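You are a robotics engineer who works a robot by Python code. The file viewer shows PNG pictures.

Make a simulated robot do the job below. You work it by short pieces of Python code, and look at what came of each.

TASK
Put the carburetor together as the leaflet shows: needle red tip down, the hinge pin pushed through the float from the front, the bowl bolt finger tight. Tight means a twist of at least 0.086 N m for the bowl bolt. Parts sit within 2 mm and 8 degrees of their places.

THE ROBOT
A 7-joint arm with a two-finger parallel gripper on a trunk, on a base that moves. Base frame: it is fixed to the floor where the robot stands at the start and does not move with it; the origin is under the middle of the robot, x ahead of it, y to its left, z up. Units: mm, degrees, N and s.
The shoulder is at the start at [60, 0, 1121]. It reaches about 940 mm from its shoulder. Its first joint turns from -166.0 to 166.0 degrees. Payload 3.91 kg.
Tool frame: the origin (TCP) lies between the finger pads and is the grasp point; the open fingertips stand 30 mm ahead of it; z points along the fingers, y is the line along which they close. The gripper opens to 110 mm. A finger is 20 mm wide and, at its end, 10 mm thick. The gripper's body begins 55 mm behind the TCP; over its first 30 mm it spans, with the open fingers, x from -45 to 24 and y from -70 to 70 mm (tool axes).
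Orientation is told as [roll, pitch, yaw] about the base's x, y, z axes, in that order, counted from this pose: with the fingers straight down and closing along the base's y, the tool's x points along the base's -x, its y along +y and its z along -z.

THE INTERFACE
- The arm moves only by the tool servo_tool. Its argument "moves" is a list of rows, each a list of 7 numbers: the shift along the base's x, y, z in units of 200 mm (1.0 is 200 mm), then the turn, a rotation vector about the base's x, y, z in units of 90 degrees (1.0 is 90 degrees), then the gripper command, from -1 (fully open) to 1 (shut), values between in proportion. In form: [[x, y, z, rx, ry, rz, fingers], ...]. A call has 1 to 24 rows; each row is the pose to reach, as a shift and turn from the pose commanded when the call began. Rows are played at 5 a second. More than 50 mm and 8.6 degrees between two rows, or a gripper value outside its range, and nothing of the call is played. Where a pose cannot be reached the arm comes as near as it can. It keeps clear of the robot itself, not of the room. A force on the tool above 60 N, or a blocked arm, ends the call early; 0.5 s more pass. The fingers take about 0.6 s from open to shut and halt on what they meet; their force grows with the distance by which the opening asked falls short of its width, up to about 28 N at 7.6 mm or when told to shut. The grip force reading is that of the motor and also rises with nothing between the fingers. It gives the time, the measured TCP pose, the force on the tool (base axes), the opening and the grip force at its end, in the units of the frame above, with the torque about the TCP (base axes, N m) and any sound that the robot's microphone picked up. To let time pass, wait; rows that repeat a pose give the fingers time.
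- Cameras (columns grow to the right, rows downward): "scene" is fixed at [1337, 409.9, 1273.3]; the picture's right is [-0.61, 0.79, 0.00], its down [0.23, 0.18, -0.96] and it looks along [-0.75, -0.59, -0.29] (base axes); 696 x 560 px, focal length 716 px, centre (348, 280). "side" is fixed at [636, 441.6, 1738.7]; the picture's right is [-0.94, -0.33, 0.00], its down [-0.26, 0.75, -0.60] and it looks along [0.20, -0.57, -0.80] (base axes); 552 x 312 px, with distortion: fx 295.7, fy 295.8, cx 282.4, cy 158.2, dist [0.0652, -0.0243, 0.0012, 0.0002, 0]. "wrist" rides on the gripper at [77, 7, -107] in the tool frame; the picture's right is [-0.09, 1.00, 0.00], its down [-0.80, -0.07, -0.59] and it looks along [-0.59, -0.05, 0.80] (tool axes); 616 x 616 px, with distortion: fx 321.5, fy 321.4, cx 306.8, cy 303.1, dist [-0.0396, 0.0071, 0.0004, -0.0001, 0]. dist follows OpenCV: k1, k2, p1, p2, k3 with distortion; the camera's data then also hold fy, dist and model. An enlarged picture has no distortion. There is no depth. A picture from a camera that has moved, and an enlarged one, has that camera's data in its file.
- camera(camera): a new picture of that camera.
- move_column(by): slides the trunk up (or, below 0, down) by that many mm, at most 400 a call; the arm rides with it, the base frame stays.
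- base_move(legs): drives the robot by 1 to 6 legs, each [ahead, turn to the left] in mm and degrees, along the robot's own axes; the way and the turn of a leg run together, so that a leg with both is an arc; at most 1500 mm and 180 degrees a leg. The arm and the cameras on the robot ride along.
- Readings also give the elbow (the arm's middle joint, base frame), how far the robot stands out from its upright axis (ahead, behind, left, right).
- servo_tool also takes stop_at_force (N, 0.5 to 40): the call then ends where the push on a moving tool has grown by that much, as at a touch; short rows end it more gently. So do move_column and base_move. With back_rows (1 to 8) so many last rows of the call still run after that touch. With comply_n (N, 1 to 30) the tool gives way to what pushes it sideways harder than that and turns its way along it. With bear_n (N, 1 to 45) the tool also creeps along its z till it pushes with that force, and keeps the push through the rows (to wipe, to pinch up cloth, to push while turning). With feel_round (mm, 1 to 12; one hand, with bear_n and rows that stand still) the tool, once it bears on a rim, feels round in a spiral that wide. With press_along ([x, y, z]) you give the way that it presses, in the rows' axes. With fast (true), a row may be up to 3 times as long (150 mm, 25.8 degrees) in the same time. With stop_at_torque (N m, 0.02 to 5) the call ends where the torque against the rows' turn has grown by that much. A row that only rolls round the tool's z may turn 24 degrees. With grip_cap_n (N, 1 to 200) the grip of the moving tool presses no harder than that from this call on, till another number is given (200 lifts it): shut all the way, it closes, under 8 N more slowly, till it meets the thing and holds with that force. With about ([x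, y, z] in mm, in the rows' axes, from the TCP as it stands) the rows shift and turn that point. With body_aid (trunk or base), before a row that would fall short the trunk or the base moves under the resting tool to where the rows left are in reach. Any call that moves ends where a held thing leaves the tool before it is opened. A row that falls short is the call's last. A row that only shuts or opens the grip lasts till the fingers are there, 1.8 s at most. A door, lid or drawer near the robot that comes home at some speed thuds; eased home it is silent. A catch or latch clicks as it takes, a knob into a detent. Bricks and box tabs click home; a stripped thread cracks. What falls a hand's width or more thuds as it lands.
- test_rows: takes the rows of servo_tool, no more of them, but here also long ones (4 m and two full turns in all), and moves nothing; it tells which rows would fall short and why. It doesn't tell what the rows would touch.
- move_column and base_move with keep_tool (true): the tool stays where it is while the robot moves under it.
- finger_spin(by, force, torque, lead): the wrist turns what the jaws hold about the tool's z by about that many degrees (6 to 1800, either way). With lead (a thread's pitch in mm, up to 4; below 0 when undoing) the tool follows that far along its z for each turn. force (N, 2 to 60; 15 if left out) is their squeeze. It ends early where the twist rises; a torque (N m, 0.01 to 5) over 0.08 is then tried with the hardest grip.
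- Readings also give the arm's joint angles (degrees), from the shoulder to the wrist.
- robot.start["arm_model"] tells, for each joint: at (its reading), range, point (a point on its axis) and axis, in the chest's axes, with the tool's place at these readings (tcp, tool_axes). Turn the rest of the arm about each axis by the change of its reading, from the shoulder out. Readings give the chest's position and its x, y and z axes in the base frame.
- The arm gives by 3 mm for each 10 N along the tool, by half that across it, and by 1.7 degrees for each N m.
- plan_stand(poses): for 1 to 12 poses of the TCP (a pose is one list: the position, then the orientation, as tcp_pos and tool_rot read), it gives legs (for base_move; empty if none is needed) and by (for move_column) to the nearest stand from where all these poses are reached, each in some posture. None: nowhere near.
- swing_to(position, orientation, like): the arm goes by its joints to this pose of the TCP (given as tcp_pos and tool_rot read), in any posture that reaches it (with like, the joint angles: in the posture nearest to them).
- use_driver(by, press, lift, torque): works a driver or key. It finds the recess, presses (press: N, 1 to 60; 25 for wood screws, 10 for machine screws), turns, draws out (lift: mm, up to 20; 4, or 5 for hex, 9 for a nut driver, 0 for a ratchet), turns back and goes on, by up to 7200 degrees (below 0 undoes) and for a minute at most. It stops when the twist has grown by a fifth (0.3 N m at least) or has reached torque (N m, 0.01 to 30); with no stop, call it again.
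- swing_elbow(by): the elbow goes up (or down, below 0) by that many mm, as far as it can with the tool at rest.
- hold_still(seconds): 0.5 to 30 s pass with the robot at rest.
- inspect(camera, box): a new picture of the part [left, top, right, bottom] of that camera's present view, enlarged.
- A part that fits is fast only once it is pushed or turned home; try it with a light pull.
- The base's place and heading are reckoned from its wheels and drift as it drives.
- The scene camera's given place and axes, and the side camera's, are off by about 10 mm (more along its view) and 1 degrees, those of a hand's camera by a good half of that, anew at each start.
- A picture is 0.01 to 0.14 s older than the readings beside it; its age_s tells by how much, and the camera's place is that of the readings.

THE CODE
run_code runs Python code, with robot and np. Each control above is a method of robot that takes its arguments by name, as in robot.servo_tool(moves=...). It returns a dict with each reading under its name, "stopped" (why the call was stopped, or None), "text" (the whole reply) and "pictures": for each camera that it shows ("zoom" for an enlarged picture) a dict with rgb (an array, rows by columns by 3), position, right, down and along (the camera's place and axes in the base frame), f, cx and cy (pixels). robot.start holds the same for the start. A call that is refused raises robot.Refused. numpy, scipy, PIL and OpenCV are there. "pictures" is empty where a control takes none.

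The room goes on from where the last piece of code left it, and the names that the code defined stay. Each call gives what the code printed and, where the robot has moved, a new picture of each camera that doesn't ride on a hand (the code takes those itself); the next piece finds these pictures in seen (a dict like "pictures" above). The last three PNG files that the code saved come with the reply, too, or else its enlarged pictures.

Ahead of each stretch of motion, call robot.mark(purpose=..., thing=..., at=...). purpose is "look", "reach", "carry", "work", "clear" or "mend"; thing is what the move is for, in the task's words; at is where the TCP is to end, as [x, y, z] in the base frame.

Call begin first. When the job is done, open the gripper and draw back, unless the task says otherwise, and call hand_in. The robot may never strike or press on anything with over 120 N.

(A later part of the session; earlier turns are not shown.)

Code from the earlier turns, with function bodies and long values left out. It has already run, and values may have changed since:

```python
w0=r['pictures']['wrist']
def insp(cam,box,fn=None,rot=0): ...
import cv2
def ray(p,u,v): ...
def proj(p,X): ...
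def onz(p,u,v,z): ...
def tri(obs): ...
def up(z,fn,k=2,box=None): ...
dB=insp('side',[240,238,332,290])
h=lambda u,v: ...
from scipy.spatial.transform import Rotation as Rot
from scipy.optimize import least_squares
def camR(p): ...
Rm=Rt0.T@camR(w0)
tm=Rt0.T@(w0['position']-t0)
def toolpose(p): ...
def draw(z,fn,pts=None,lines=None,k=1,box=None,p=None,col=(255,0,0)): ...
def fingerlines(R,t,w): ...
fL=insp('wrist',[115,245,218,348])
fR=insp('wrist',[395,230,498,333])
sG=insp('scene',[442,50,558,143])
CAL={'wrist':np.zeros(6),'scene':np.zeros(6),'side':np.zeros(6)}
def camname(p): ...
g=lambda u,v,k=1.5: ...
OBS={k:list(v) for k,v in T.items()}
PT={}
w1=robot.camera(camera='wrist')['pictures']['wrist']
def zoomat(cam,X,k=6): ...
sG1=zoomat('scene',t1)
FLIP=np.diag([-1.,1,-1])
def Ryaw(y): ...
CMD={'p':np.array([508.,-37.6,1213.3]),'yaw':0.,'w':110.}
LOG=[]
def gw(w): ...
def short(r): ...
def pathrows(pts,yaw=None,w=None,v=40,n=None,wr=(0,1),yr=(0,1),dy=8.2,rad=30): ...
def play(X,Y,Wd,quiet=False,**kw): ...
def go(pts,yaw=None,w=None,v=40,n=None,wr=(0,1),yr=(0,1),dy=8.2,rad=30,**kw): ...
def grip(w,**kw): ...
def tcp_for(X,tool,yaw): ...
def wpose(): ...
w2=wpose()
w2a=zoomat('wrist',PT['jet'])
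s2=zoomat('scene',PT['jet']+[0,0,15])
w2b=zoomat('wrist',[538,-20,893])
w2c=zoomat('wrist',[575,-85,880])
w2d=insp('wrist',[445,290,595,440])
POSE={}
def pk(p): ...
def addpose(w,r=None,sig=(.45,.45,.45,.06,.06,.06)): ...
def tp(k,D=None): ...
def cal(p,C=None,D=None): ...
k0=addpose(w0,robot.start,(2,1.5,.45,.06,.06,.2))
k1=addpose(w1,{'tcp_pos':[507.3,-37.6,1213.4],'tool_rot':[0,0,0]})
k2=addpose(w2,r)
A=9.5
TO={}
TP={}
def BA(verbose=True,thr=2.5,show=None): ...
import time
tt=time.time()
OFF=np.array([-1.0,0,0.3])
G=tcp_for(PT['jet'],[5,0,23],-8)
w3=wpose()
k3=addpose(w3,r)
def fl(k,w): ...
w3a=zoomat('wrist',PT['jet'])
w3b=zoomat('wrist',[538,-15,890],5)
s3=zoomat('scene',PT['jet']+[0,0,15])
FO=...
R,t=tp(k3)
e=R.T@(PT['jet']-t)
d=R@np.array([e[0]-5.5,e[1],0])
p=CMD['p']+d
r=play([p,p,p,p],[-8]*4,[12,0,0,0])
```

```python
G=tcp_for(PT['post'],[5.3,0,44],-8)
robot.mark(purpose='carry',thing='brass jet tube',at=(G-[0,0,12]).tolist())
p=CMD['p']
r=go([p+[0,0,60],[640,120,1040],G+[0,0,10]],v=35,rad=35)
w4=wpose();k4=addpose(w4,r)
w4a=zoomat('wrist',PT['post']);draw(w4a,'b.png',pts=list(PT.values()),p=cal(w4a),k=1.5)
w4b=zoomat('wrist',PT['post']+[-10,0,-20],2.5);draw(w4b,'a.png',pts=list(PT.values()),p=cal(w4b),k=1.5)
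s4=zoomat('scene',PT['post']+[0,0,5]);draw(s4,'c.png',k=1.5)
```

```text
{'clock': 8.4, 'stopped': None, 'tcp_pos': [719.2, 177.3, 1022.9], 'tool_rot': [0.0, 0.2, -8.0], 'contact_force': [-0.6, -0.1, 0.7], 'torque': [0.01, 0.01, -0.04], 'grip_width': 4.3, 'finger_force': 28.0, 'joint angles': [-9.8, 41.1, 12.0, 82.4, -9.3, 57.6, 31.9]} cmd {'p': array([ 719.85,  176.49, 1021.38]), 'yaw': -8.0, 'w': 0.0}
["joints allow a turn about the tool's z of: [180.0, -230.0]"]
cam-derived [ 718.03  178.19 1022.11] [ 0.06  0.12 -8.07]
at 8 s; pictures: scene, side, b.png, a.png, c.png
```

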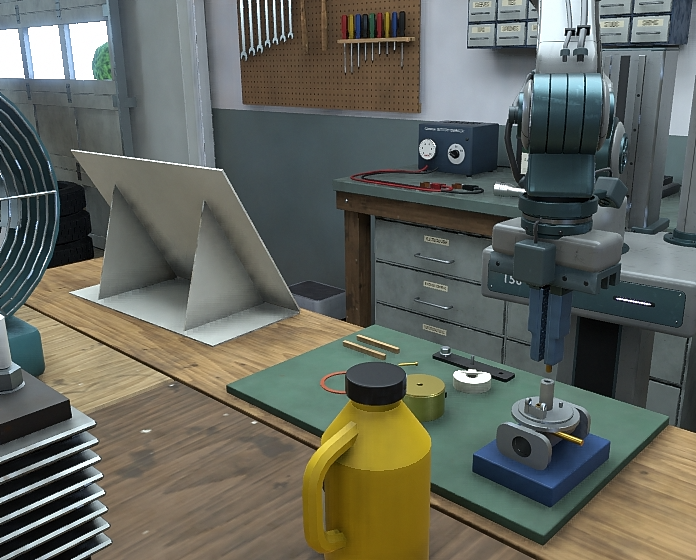

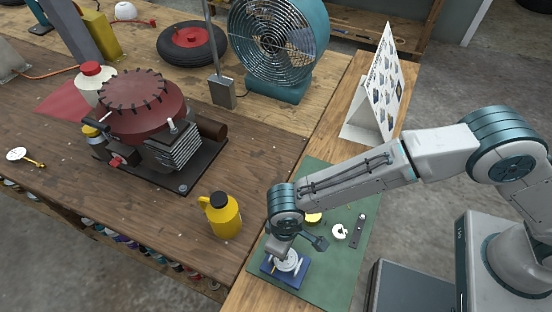

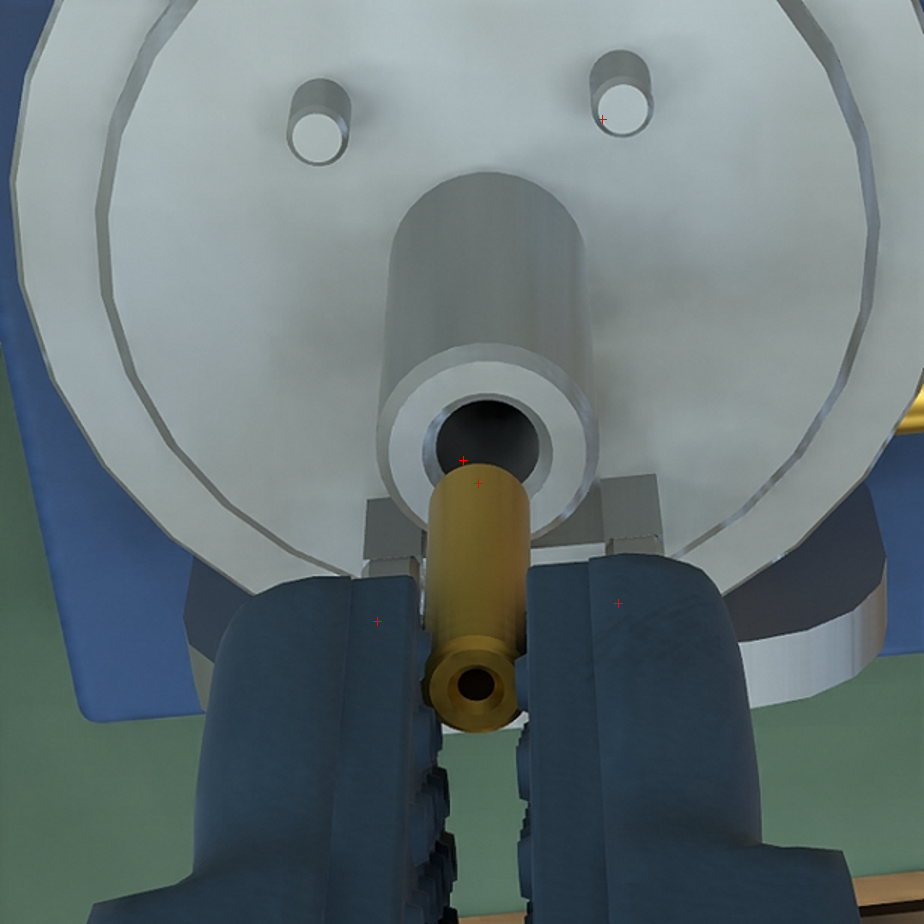

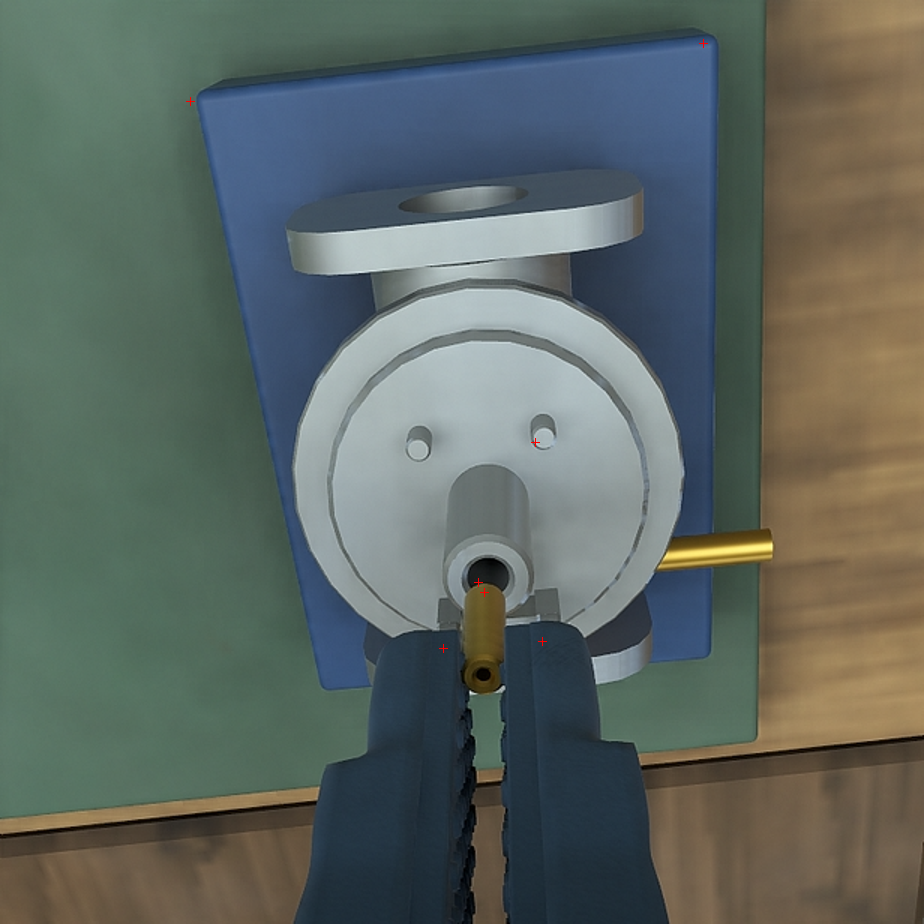

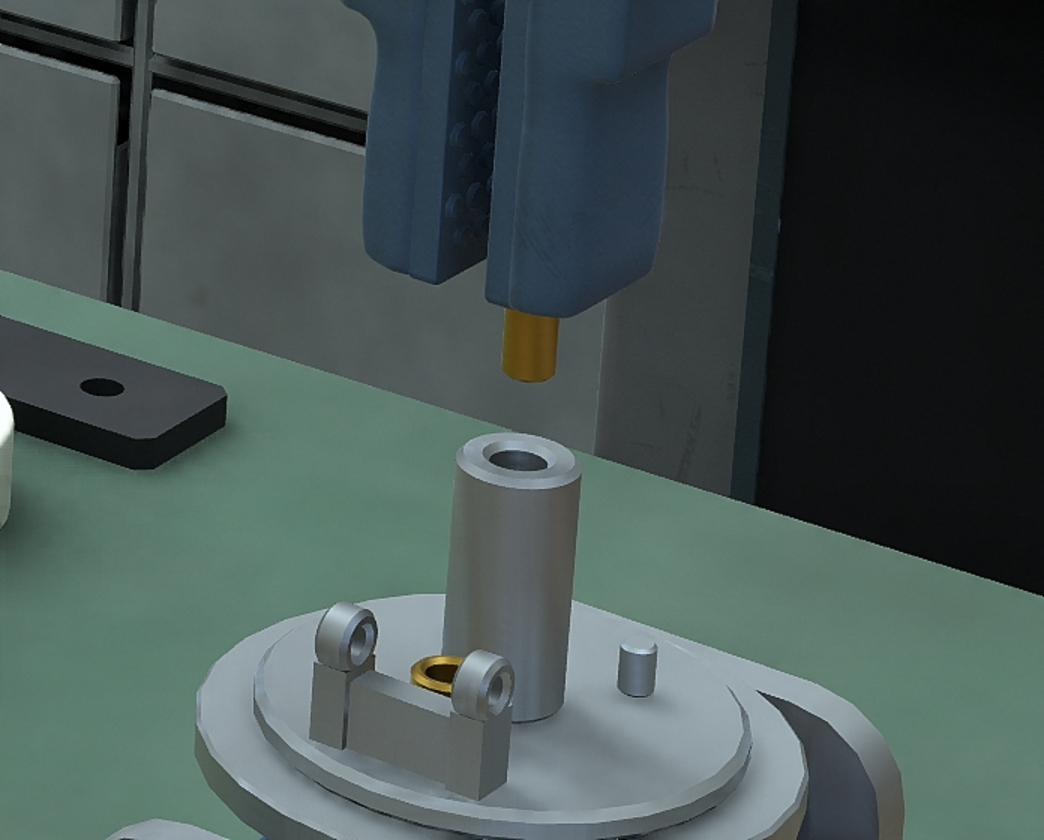

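```python
OBS['post'].append((w4a,*g(487.3,449)));OBS['post'].append((s4,*g(518.5,456)));OBS['stop'].append((w4a,*g(623,109)))
OBS['stop2']=[(w4a,*g(317,138)),(dB,*h(617,221))]
OBS['blk1'].append((w4b,*g(197,94),1.5));OBS['blk2'].append((w4b,*g(718,37),1.5))
OBS['blk3']=[(w4b,*g(317,692),1.5),(dB,*h(407,39),1.5)];OBS['blk4']=[(w4b,*g(711,657),1.5),(dB,*h(233,369),1.5)]
FO+=[(s4,*g(437,285),[-A,-2.65,30],k4,1.5),(s4,*g(485,300),[-A,2.65,30],k4,1.5),(w4a,*g(417,574),[A,-2.65,30],k4,3),(w4a,*g(527,565),[A,2.65,30],k4,3)]
TO['jetbot']=[(w4a,*g(481,506),k4,1.5),(s4,*g(529,370.5),k4,1)]
BA()
def circ(c,rad,ax=(0,0,1),n=48):
    ax=np.array(ax,float);ax/=np.linalg.norm(ax);a=np.cross(ax,[1,0.1,0.2]);a/=np.linalg.norm(a);b=np.cross(ax,a);t=np.linspace(0,2*np.pi,n+1)
    return np.array(c)+rad*(np.outer(np.cos(t),a)+np.outer(np.sin(t),b))
R,t=tp(k4);jb=R@TP['jetbot']+t;print('jet bottom - post',jb-PT['post'])
jt=onz(cal(w4a),*g(476,689),jb[2]+19.5);print('top',R.T@(jt-t))
L=[circ(jb,2.9),circ(jt,2.4),circ(PT['post'],4.1),circ(PT['post'],6.3),circ([*jb[:2],PT['post'][2]],2.9)]
draw(w4a,'a.png',lines=L,p=cal(w4a),k=3,box=[180,200,480,500]);draw(s4,'b.png',lines=L,p=cal(s4),k=4,box=[240,160,460,380])
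```

```text
finger wrist [-9.5, -55.5, 30] [-0.93 -5.13]
  finger wrist [9.5, 11.6, 30] [-4.34  0.87]
  finger wrist [9.5, -2.65, 30] [2.59 0.24]
  finger wrist [9.5, 2.65, 30] [-3.83  1.29]
{'wrist': array([-0.15, -5.01,  0.15,  0.13,  0.81, -0.12]), 'scene': array([  4.19,  -2.91, -15.24,  -0.4 ,  -0.13,   0.9 ]), 'side': array([ 2.59,  0.3 ,  5.82,  0.14,  0.08, -0.01])} [0.29 0.31 0.21 0.11 0.1  0.08] rms 0.5533998816734231
pose [ 507.7   -37.43 1212.74] [ 0.02  0.05 -0.44  0.05  0.02  0.01]
pose [547.74  46.67 949.45] [-0.39  0.17  0.04 -0.04 -0.    0.01]
pose [549.97  46.56 915.92] [ 0.11  0.38  0.56 -0.   -0.    0.01]
pose [ 718.93  177.01 1022.36] [ 0.31 -0.73 -0.14 -0.01 -0.01  0.01]
jet [543.74  48.23 892.81] [0.35 0.31 0.38]
needle [539.4    3.62 889.55] [0.36 0.33 0.4 ]
bolt [534.94 -41.03 888.6 ] [0.38 0.36 0.41]
bowl [685.59  11.71 906.06] [0.47 0.46 0.42]
pintip [593.46 -80.52 873.44] [0.45 0.41 0.46]
pinhead [578.97 -60.51 874.89] [0.42 0.39 0.43]
post [714.26 178.08 967.87] [0.43 0.44 0.41]
seat [726.4  176.06 946.07] [0.65 0.51 0.51]
earF [733.02 167.29 950.58] [0.65 0.52 0.52]
earB [735.38 184.04 950.5 ] [0.66 0.52 0.52]
stop [703.95 189.47 943.95] [0.44 0.44 0.43]
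ring [ 679.1  -105.97  873.05] [0.76 0.59 1.01]
st1 [ 558.65 -103.55  879.93] [0.46 0.43 0.5 ]
st2 [ 588.21 -106.41  880.19] [0.47 0.44 0.49]
st3 [ 550.8  -182.57  879.53] [0.54 0.48 0.55]
st4 [ 580.49 -185.4   879.67] [0.55 0.49 0.55]
blk1 [650.38 141.47 892.51] [0.52 0.46 0.72]
blk2 [661.48 229.29 892.36] [0.56 0.56 0.81]
stop2 [701.33 169.71 944.37] [0.67 0.51 1.68]
blk3 [768.42 125.4  892.55] [1.3  1.14 2.74]
blk4 [778.38 214.71 894.67] [1.13 0.68 1.97]
tool jetbot [ 5.95  0.17 44.42] [0.17 0.13 0.22]
jet bottom - post [-1.31 -0.03 10.08]
top [ 5.29 -0.09 24.92]
at 8 s; pictures: a.png, b.png
```

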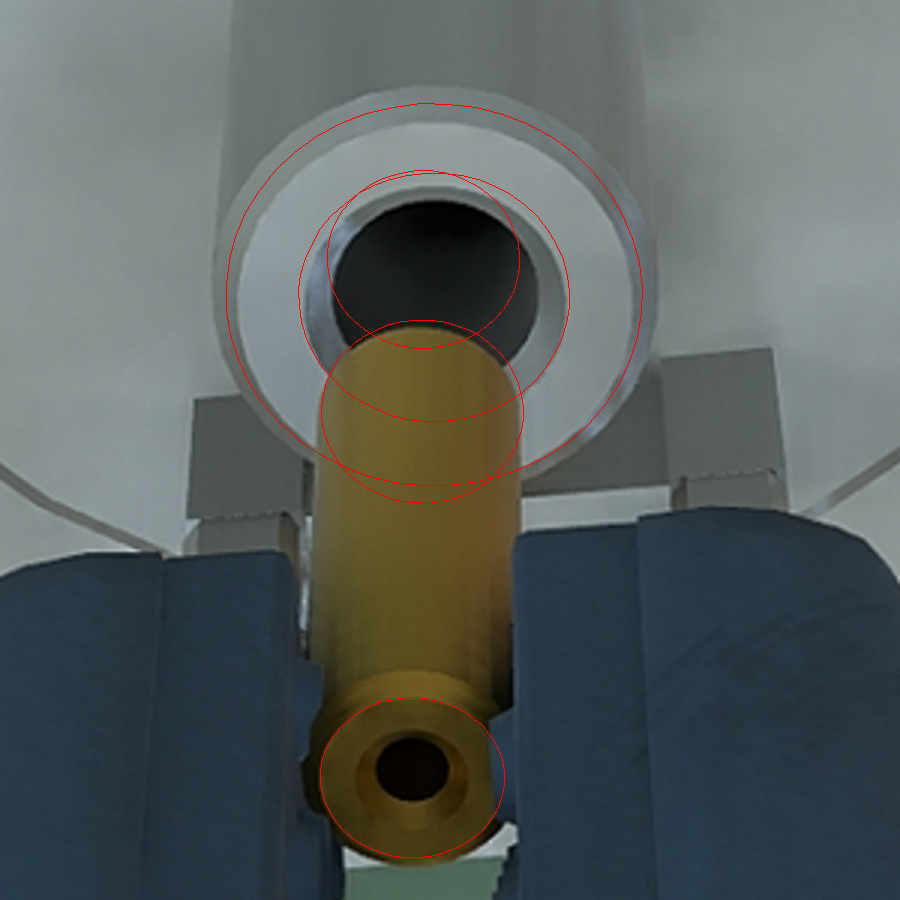

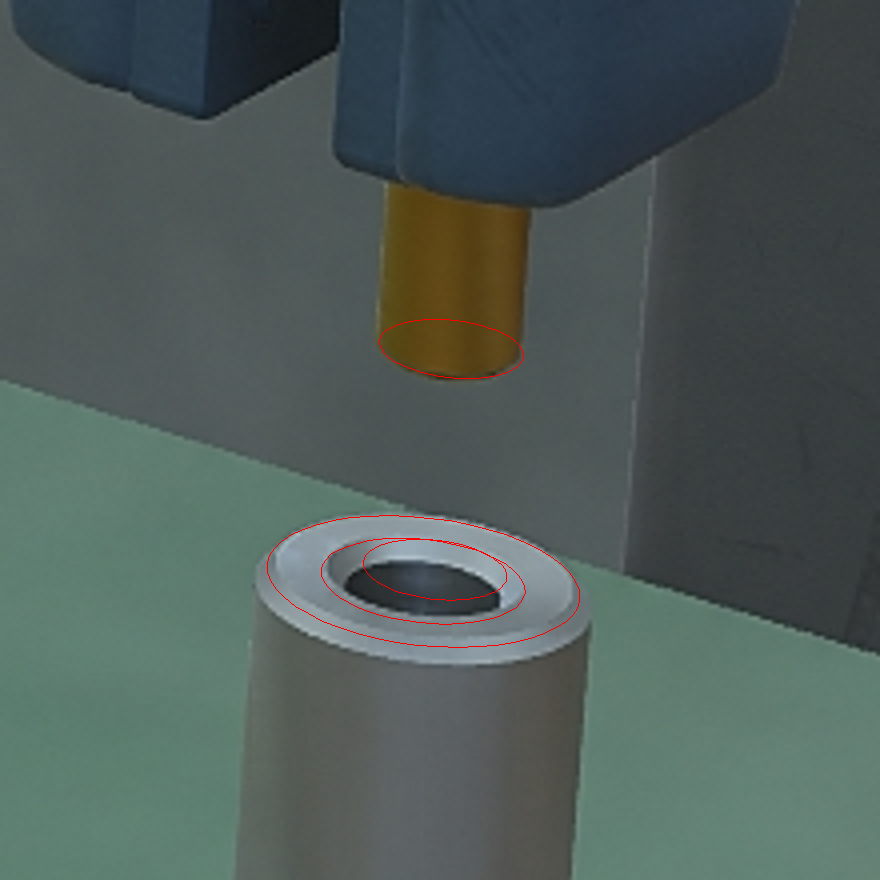

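```python
r=go(CMD['p']+[1.1,0.1,-8.3],v=6)
w5=wpose();k5=addpose(w5,r)
w5a=zoomat('wrist',PT['post']+[-4,0,0]);s5=zoomat('scene',PT['post']+[0,0,5])
R,t=tp(k5);jb=R@TP['jetbot']+t;print(jb-PT['post'])
draw(w5a,'a.png',pts=[PT['stop'],PT['stop2']],p=cal(w5a),k=1.5);draw(s5,'b.png',lines=[circ(PT['post']+[0,0,1.8],2.9)],p=cal(s5),k=4,box=[240,160,460,380])
```

```text
{'clock': 9.2, 'stopped': None, 'tcp_pos': [720.8, 176.2, 1014.1], 'tool_rot': [0.0, 0.2, -8.0], 'contact_force': [-0.4, 0.2, -0.5], 'torque': [0.03, -0.01, 0.02], 'grip_width': 4.3, 'finger_force': 28.2, 'joint angles': [-9.8, 41.7, 11.8, 82.7, -9.3, 56.6, 31.8]} cmd {'p': array([ 720.95,  176.59, 1013.08]), 'yaw': -8.0, 'w': 0.0}
["joints allow a turn about the tool's z of: [180.0, -230.0]"]
cam-derived [ 719.65  175.26 1014.99] [-0.07  0.14 -8.06]
[-0.03 -1.36  2.27]
at 9 s; pictures: scene, side, a.png, b.png
```

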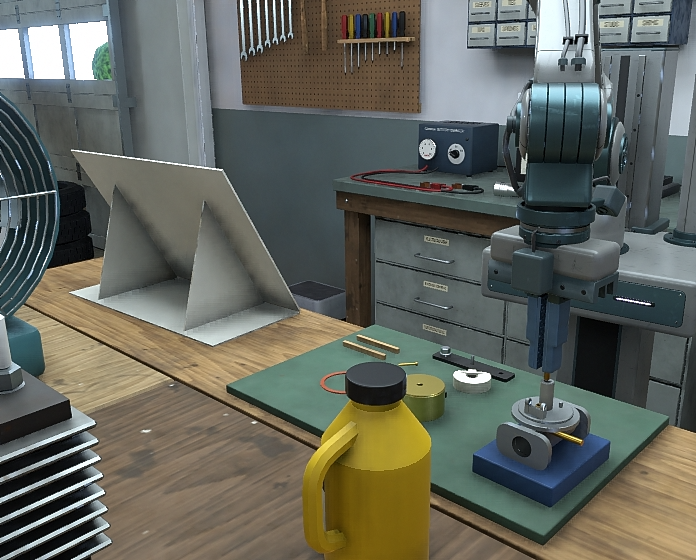

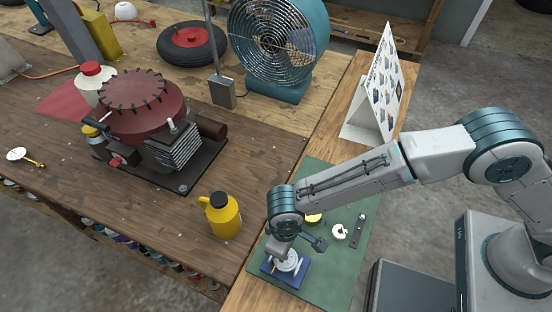

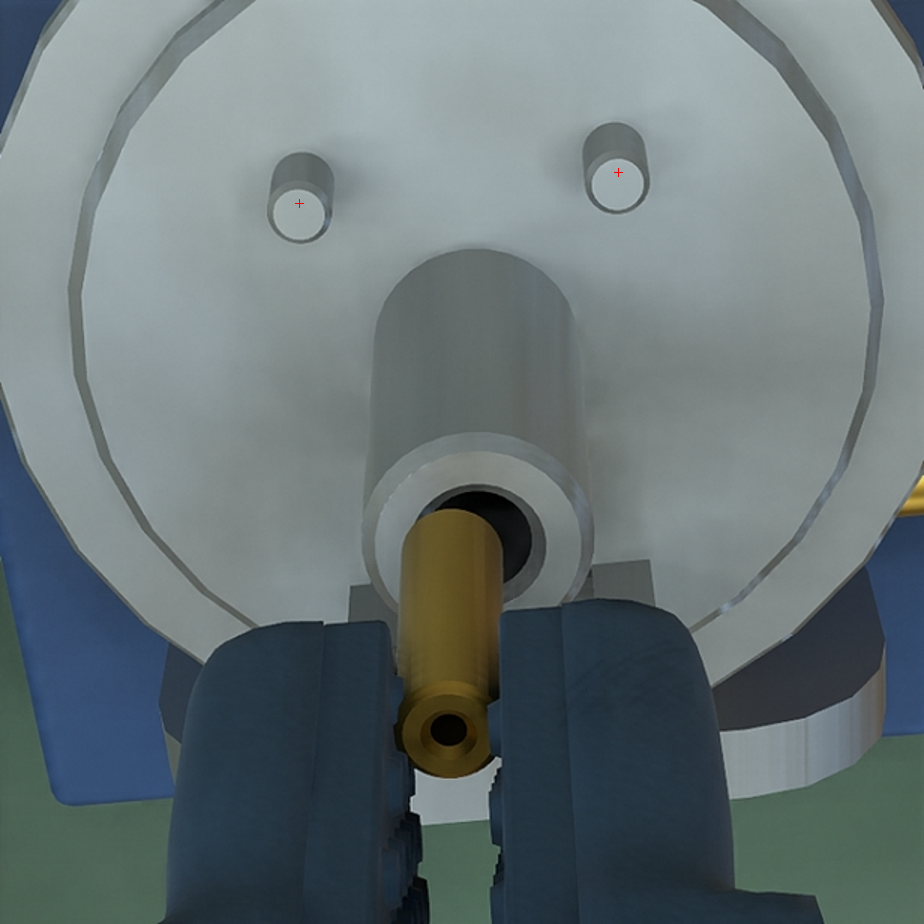

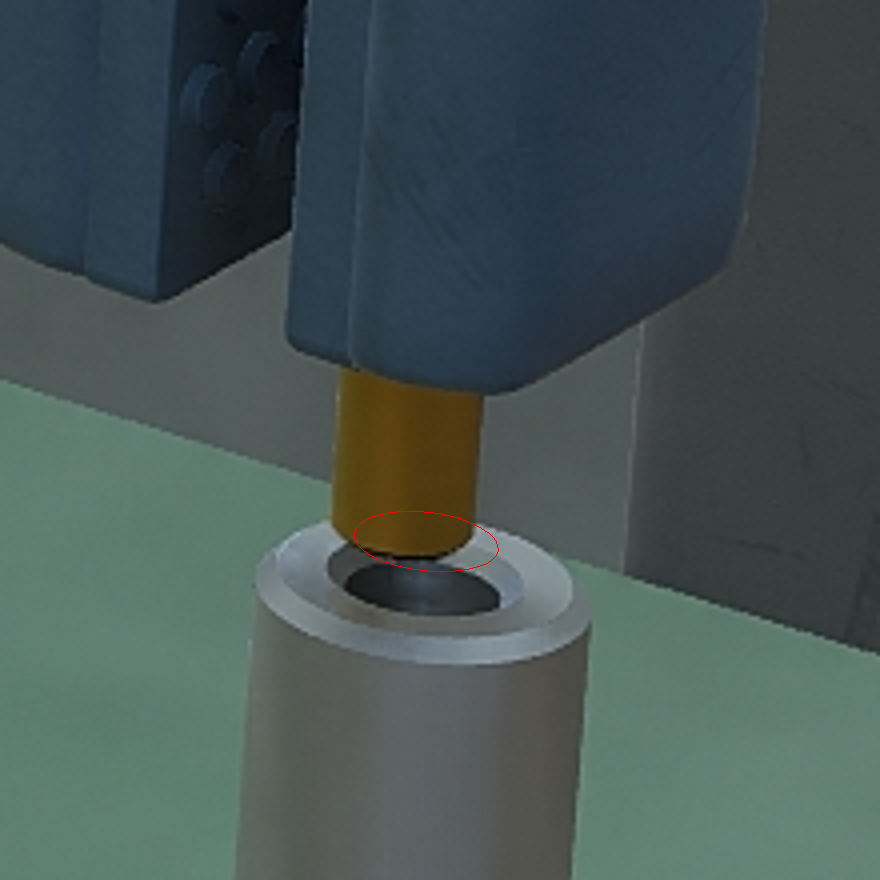

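```python
gb=lambda u,v,k,box:((u+.5)/k-.5+box[0],(v+.5)/k-.5+box[1])
OBS['post'].append((w5a,*g(478.5,542)));OBS['stop'].append((w5a,*g(617,184)));OBS['stop2'].append((w5a,*g(299,215)))
TO['jetbot']+=[(w5a,*g(453,551),k5,1.5),(s5,*gb(403,531,4,[240,160]),k5,1)]
BA(show=['post'])
R,t=tp(k5);jb=R@TP['jetbot']+t;print(jb-PT['post'], t-CMD['p'])
AM=robot.start['arm_model']
def FK(q):
    R=np.eye(3);t=np.zeros(3)
    for a,p,qi,q0 in zip(AM['axis'],AM['point'],q,AM['at']):
        a=np.array(a)/np.linalg.norm(a);Ri=cv2.Rodrigues(a*np.radians(qi-q0))[0];ti=np.array(p)-Ri@p
        t=R@ti+t;R=R@Ri
    return R@np.array(AM['tool_axes']).T,R@AM['tcp']+t
for c,l in LOG:
    print(c['p'],FK(l['joint angles'])[1]+[98,0,1121.1]-c['p'],np.array(l['tcp_pos'])-c['p'],l['chest position'],l['trunk travel left (down, up)'],l['joint angles'])
```

```text
finger wrist [-9.5, -55.5, 30] [-0.82 -4.99]
  finger wrist [9.5, 11.6, 30] [-4.41  0.85]
  finger wrist [9.5, -2.65, 30] [2.54 0.26]
  finger wrist [9.5, 2.65, 30] [-3.89  1.3 ]
{'wrist': array([-0.12, -5.04,  0.14,  0.12,  0.79, -0.1 ]), 'scene': array([  3.91,  -3.32, -15.24,  -0.42,  -0.11,   0.92]), 'side': array([ 2.09, -0.35,  5.59,  0.11,  0.11,  0.01])} [0.29 0.31 0.21 0.11 0.1  0.08] rms 0.5455432828226716
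pose [547.8   46.63 949.48] [-0.34  0.14  0.06 -0.03 -0.    0.01]
pose [550.03  46.53 915.95] [ 0.16  0.34  0.59 -0.   -0.    0.01]
pose [ 719.18  177.   1022.57] [ 0.56 -0.75  0.06 -0.02 -0.01  0.02]
pose [ 719.94  175.81 1014.26] [-0.29  0.08 -0.29  0.01  0.   -0.01]
post [714.53 178.09 968.08] [0.36 0.32 0.35]
tool jetbot [ 5.94  0.16 44.46] [0.14 0.1  0.21]
[-0.59 -1.29  1.74] [-1.01 -0.78  1.18]
[549.34  46.47 949.3 ] [-1.7   0.17 -0.18] [-0.74 -0.17 -0.1 ] [97.8, 0.2, 1121.1] [-566.0, 44.0] [1.4, 25.9, 9.5, 127.0, -8.8, 27.8, 22.8]
[549.93  47.36 915.85] [ 0.02 -0.43 -0.26] [ 0.37 -1.26 -0.25] [97.9, 0.1, 1121.1] [-566.0, 44.0] [-0.1, 30.8, 7.8, 126.8, -10.1, 23.1, 24.0]
[549.23  48.28 915.86] [ 0.09 -0.84  0.09] [-0.33 -0.08  0.34] [97.8, 0.0, 1121.1] [-566.0, 44.0] [-0.3, 30.7, 7.7, 126.9, -10.1, 23.1, 24.2]
[ 719.85  176.49 1021.38] [0.42 0.65 0.06] [-0.65  0.81  1.52] [97.9, 0.3, 1121.4] [-566.0, 44.0] [-9.8, 41.1, 12.0, 82.4, -9.3, 57.6, 31.9]
[ 720.95  176.59 1013.08] [ 0.15 -0.3   0.43] [-0.15 -0.39  1.02] [97.9, 0.1, 1121.4] [-566.0, 44.0] [-9.8, 41.7, 11.8, 82.7, -9.3, 56.6, 31.8]
at 9 s; pictures: none, as the robot has not moved
```

```python
p=CMD['p']+[0.5,1.1,0]
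X=[p+[0,0,-z] for z in(0.2,0.8,2,3.5,6,9,12,14.3)]
r=play(X,[-8]*8,[0]*8,stop_at_force=6)
w6=wpose();k6=addpose(w6,r)
w6a=zoomat('wrist',PT['post']+[-6,0,0]);s6=zoomat('scene',PT['post']+[0,0,5])
draw(w6a,'a.png',pts=[PT['stop'],PT['stop2']],p=cal(w6a),k=1.5);draw(s6,'b.png',k=1.5)
```

```text
{'clock': 11.1, 'stopped': None, 'tcp_pos': [721.0, 177.4, 999.4], 'tool_rot': [0.0, 0.2, -8.0], 'contact_force': [0.0, -0.9, 1.0], 'torque': [-0.02, -0.02, -0.03], 'grip_width': 4.3, 'finger_force': 28.1, 'joint angles': [-10.1, 43.0, 11.6, 82.9, -9.5, 55.2, 32.1]} cmd {'p': array([721.45, 177.69, 998.78]), 'yaw': -8.0, 'w': 0.0}
["joints allow a turn about the tool's z of: [180.0, -230.0]"]
cam-derived [721.01 177.   999.96] [-0.05  0.17 -8.06]
at 11 s; pictures: scene, side, a.png, b.png
```

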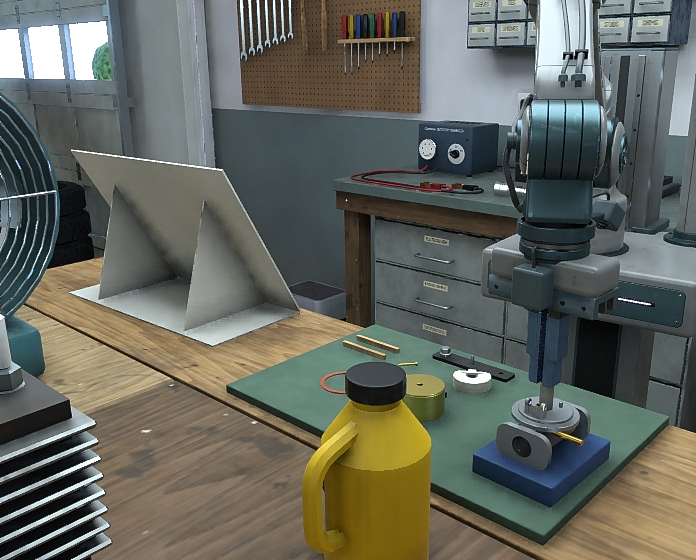

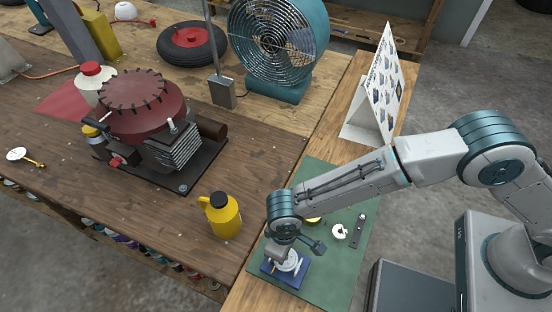

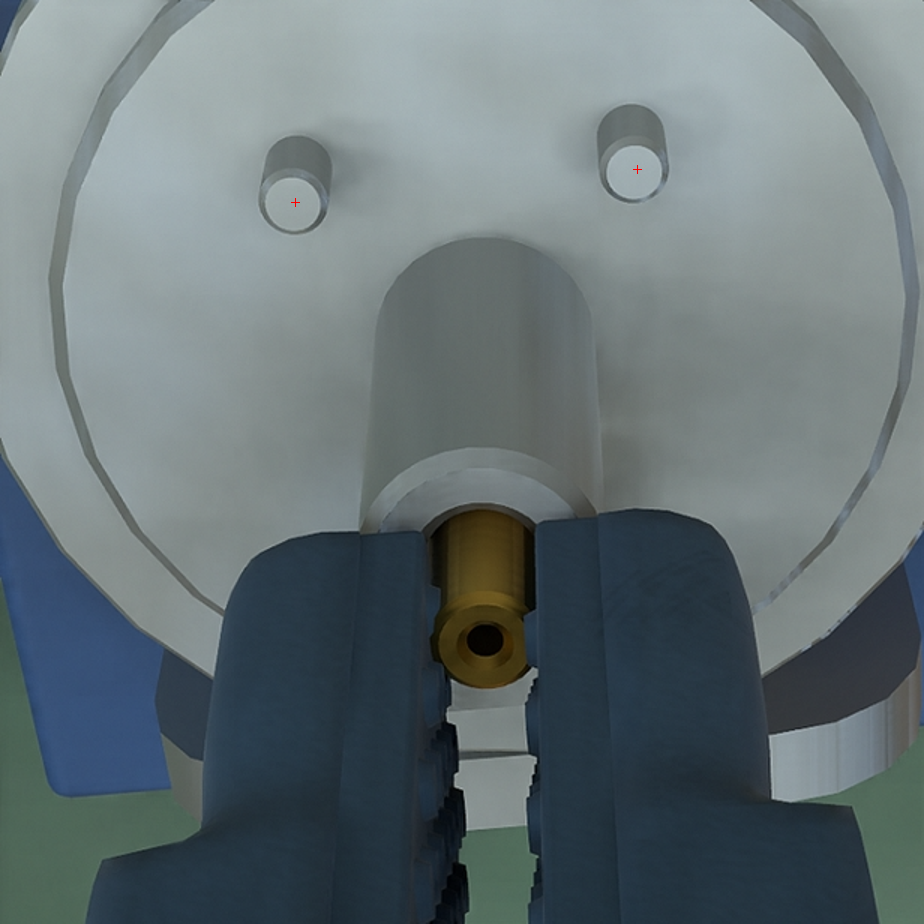

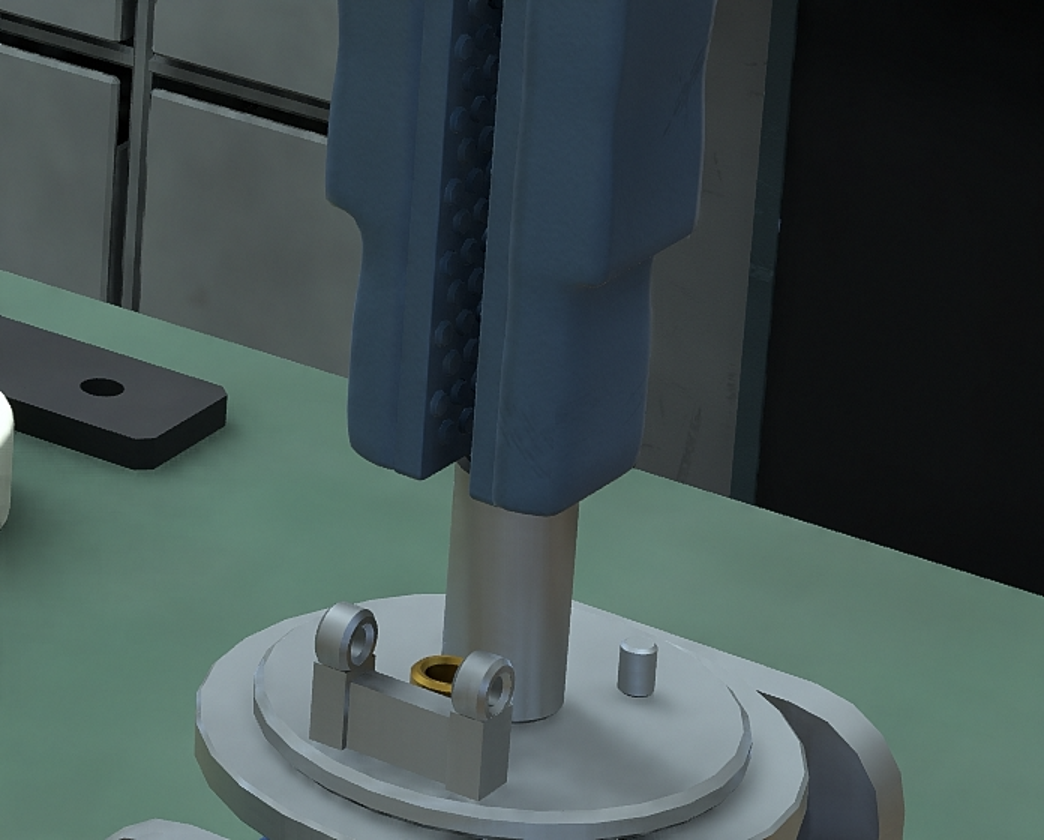

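```python
OBS['stop'].append((w6a,*g(634,172)));OBS['stop2'].append((w6a,*g(293,204)))
FO+=[(s6,*g(420,481),[-A,-2.65,30],k6,1.5),(s6,*g(469,498),[-A,2.65,30],k6,1.5)]
robot.mark(purpose='clear',thing='brass jet tube',at=CMD['p'].tolist())
r=grip(18)
w7=wpose();k7=addpose(w7,r)
w7a=zoomat('wrist',PT['post']+[-4,0,0]);s7=zoomat('scene',PT['post']+[0,0,5])
draw(w7a,'a.png',pts=[PT['stop'],PT['stop2']],p=cal(w7a),k=1.5)
```

```text
{'clock': 11.7, 'stopped': None, 'tcp_pos': [721.0, 177.7, 999.2], 'tool_rot': [0.0, 0.2, -8.0], 'contact_force': [0.9, -0.3, 0.7], 'torque': [-0.03, 0.01, 0.03], 'grip_width': 18.4, 'finger_force': 0.1, 'joint angles': [-10.1, 43.0, 11.6, 82.9, -9.5, 55.2, 32.1]} cmd {'p': array([721.45, 177.69, 998.78]), 'yaw': -8.0, 'w': 18.0}
['mean force: [-0.03, 0.17, -0.3]', "joints allow a turn about the tool's z of: [180.0, -230.0]"]
cam-derived [721.12 177.28 999.77] [-0.06  0.16 -8.06]
at 12 s; pictures: scene, side, a.png
```

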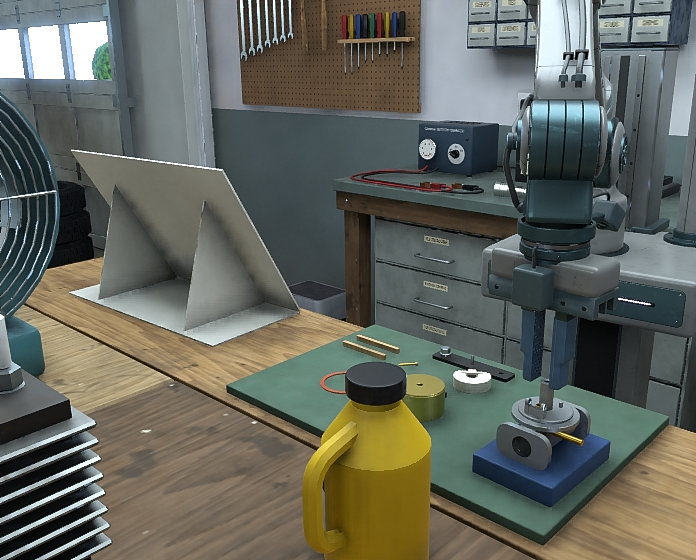

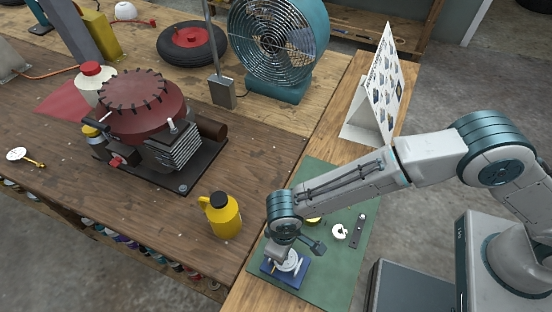

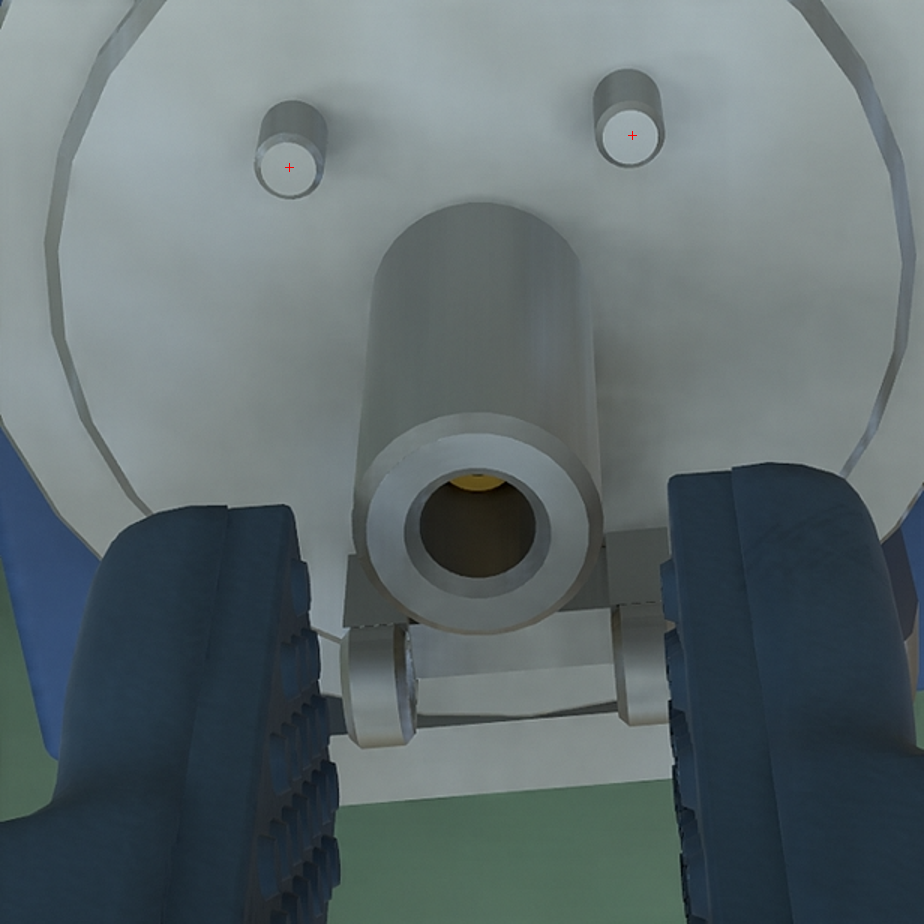

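```python
OBS['stop'].append((w7a,*g(629.5,137)));OBS['stop2'].append((w7a,*g(288,168)));OBS['post'].append((w7a,*g(478,533)))
BA(show=['post','seat','earF','earB','stop','stop2','needle'])
for a,b in(('stop2','stop'),('earF','earB'),('blk1','blk2')): d=PT[b]-PT[a];print(np.degrees(np.arctan2(d[1],d[0]))-90,np.linalg.norm(d))
BY=-7.5
def Rz(a): return Rot.from_euler('z',a,degrees=True).as_matrix()
def B(X): return np.array(X,float)@Rz(BY).T+PT['post']
def toB(X): return (np.array(X,float)-PT['post'])@Rz(BY)
for k in('seat','earF','earB','stop','stop2'): print(k,toB(PT[k]))
for z in(-29,-30,-31):
    print(z,'scene',[toB(onz(cal(s4),*g(*uv),PT['post'][2]+z))[:2] for uv in[(310,738),(341,749),(445,788),(478,799),(507,781)]])
    print('  wrist',[toB(onz(cal(p),*g(*uv),PT['post'][2]+z))[:2] for p,uv in[(w7a,(345,555)),(w7a,(606,533)),(w4a,(367,499)),(w4a,(656,474)),(w7a,(478,203))]])
```

```text
finger wrist [-9.5, -55.5, 30] [-0.82 -4.89]
  finger wrist [9.5, 11.6, 30] [-4.46  0.85]
  finger wrist [9.5, 2.65, 30] [-3.95  1.31]
{'wrist': array([-0.1 , -5.04,  0.15,  0.12,  0.79, -0.09]), 'scene': array([  3.67,  -3.35, -15.14,  -0.43,  -0.1 ,   0.92]), 'side': array([ 1.8 , -0.58,  5.61,  0.1 ,  0.13,  0.02])} [0.28 0.3  0.21 0.11 0.09 0.08] rms 0.5445555059070347
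pose [ 719.22  176.92 1022.6 ] [ 0.61 -0.82  0.09 -0.02 -0.    0.01]
pose [ 719.98  175.73 1014.3 ] [-0.25  0.01 -0.25  0.01  0.01 -0.01]
pose [720.91 177.31 999.77] [-0.09  0.11  0.1   0.    0.   -0.  ]
pose [721.07 177.54 999.31] [ 0.01  0.05 -0.17  0.   -0.01  0.  ]
needle [539.45   3.56 889.58] [0.35 0.31 0.39]
post [714.61 178.02 968.11] [0.26 0.23 0.28]
seat [726.75 175.97 946.31] [0.55 0.35 0.42]
earF [733.36 167.2  950.82] [0.55 0.35 0.42]
earB [735.74 183.94 950.75] [0.56 0.35 0.42]
stop [704.24 189.31 944.13] [0.26 0.24 0.31]
stop2 [701.83 169.52 943.93] [0.56 0.33 1.45]
tool jetbot [ 5.93  0.16 44.48] [0.14 0.1  0.21]
-6.937016136890961 19.9458375103115
-8.08323173847063 16.90728371109152
-7.235533138922278 88.60054005280001
seat [ 12.3   -0.45 -21.81]
earF [ 20.    -8.28 -17.3 ]
earB [ 20.17   8.63 -17.36]
stop [-11.76   9.84 -23.98]
stop2 [-11.56 -10.1  -24.18]
-29 scene [array([23.99, -9.67]), array([23.85, -5.82]), array([23.81,  7.14]), array([23.53, 11.02]), array([17.79, 11.19])]
  wrist [array([ 16.69, -10.57]), array([16.64,  6.52]), array([ 16.84, -10.41]), array([16.77, 10.53]), array([-6.53,  0.46])]
-30 scene [array([ 22.32, -10.65]), array([22.18, -6.79]), array([22.15,  6.21]), array([21.86, 10.11]), array([16.1 , 10.27])]
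  wrist [array([ 17.24, -10.68]), array([17.19,  6.51]), array([ 17.33, -10.51]), array([17.27, 10.54]), array([-6.12,  0.42])]
-31 scene [array([ 20.65, -11.62]), array([20.52, -7.75]), array([20.48,  5.29]), array([20.19,  9.19]), array([14.42,  9.36])]
  wrist [array([ 17.79, -10.8 ]), array([17.74,  6.5 ]), array([ 17.82, -10.6 ]), array([17.76, 10.56]), array([-5.71,  0.37])]
at 12 s; pictures: none, as the robot has not moved
```

```python
BY=-7.3
G=tcp_for(PT['needle'],[6.5,0,25.1],-8)
robot.mark(purpose='reach',thing='needle',at=G.tolist())
p=CMD['p']
r=go([p+[0,0,22],G+[10,10,95],G],v=40,w=16,rad=40)
w8=wpose();k8=addpose(w8,r)
w8a=zoomat('wrist',PT['needle']);draw(w8a,'b.png',pts=[PT['needle']],lines=fl(k8,r['grip_width']),p=cal(w8a),k=1.5)
w8b=zoomat('wrist',[560,-55,880],4);draw(w8b,'a.png',pts=list(PT.values()),p=cal(w8b),k=1.5)
w8c=zoomat('wrist',[595,45,880],5)
s8=zoomat('scene',PT['needle']+[0,0,10]);draw(s8,'c.png',lines=fl(k8,r['grip_width']),p=cal(s8),k=1.5)
```

```text
{'clock': 14.5, 'stopped': None, 'tcp_pos': [546.5, 2.7, 913.7], 'tool_rot': [0.1, 0.0, -8.0], 'contact_force': [-0.1, 0.2, -1.5], 'torque': [0.03, 0.0, 0.01], 'grip_width': 15.6, 'finger_force': 0.1, 'joint angles': [5.9, 30.4, 7.3, 128.2, -9.5, 21.9, 17.2]} cmd {'p': array([545.89,   2.66, 914.68]), 'yaw': -8.0, 'w': 16.0}
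["joints allow a turn about the tool's z of: [220.0, -240.0]"]
cam-derived [545.22   2.53 915.6 ] [ 0.1  -0.03 -8.06]
at 15 s; pictures: scene, side, b.png, a.png, c.png
```

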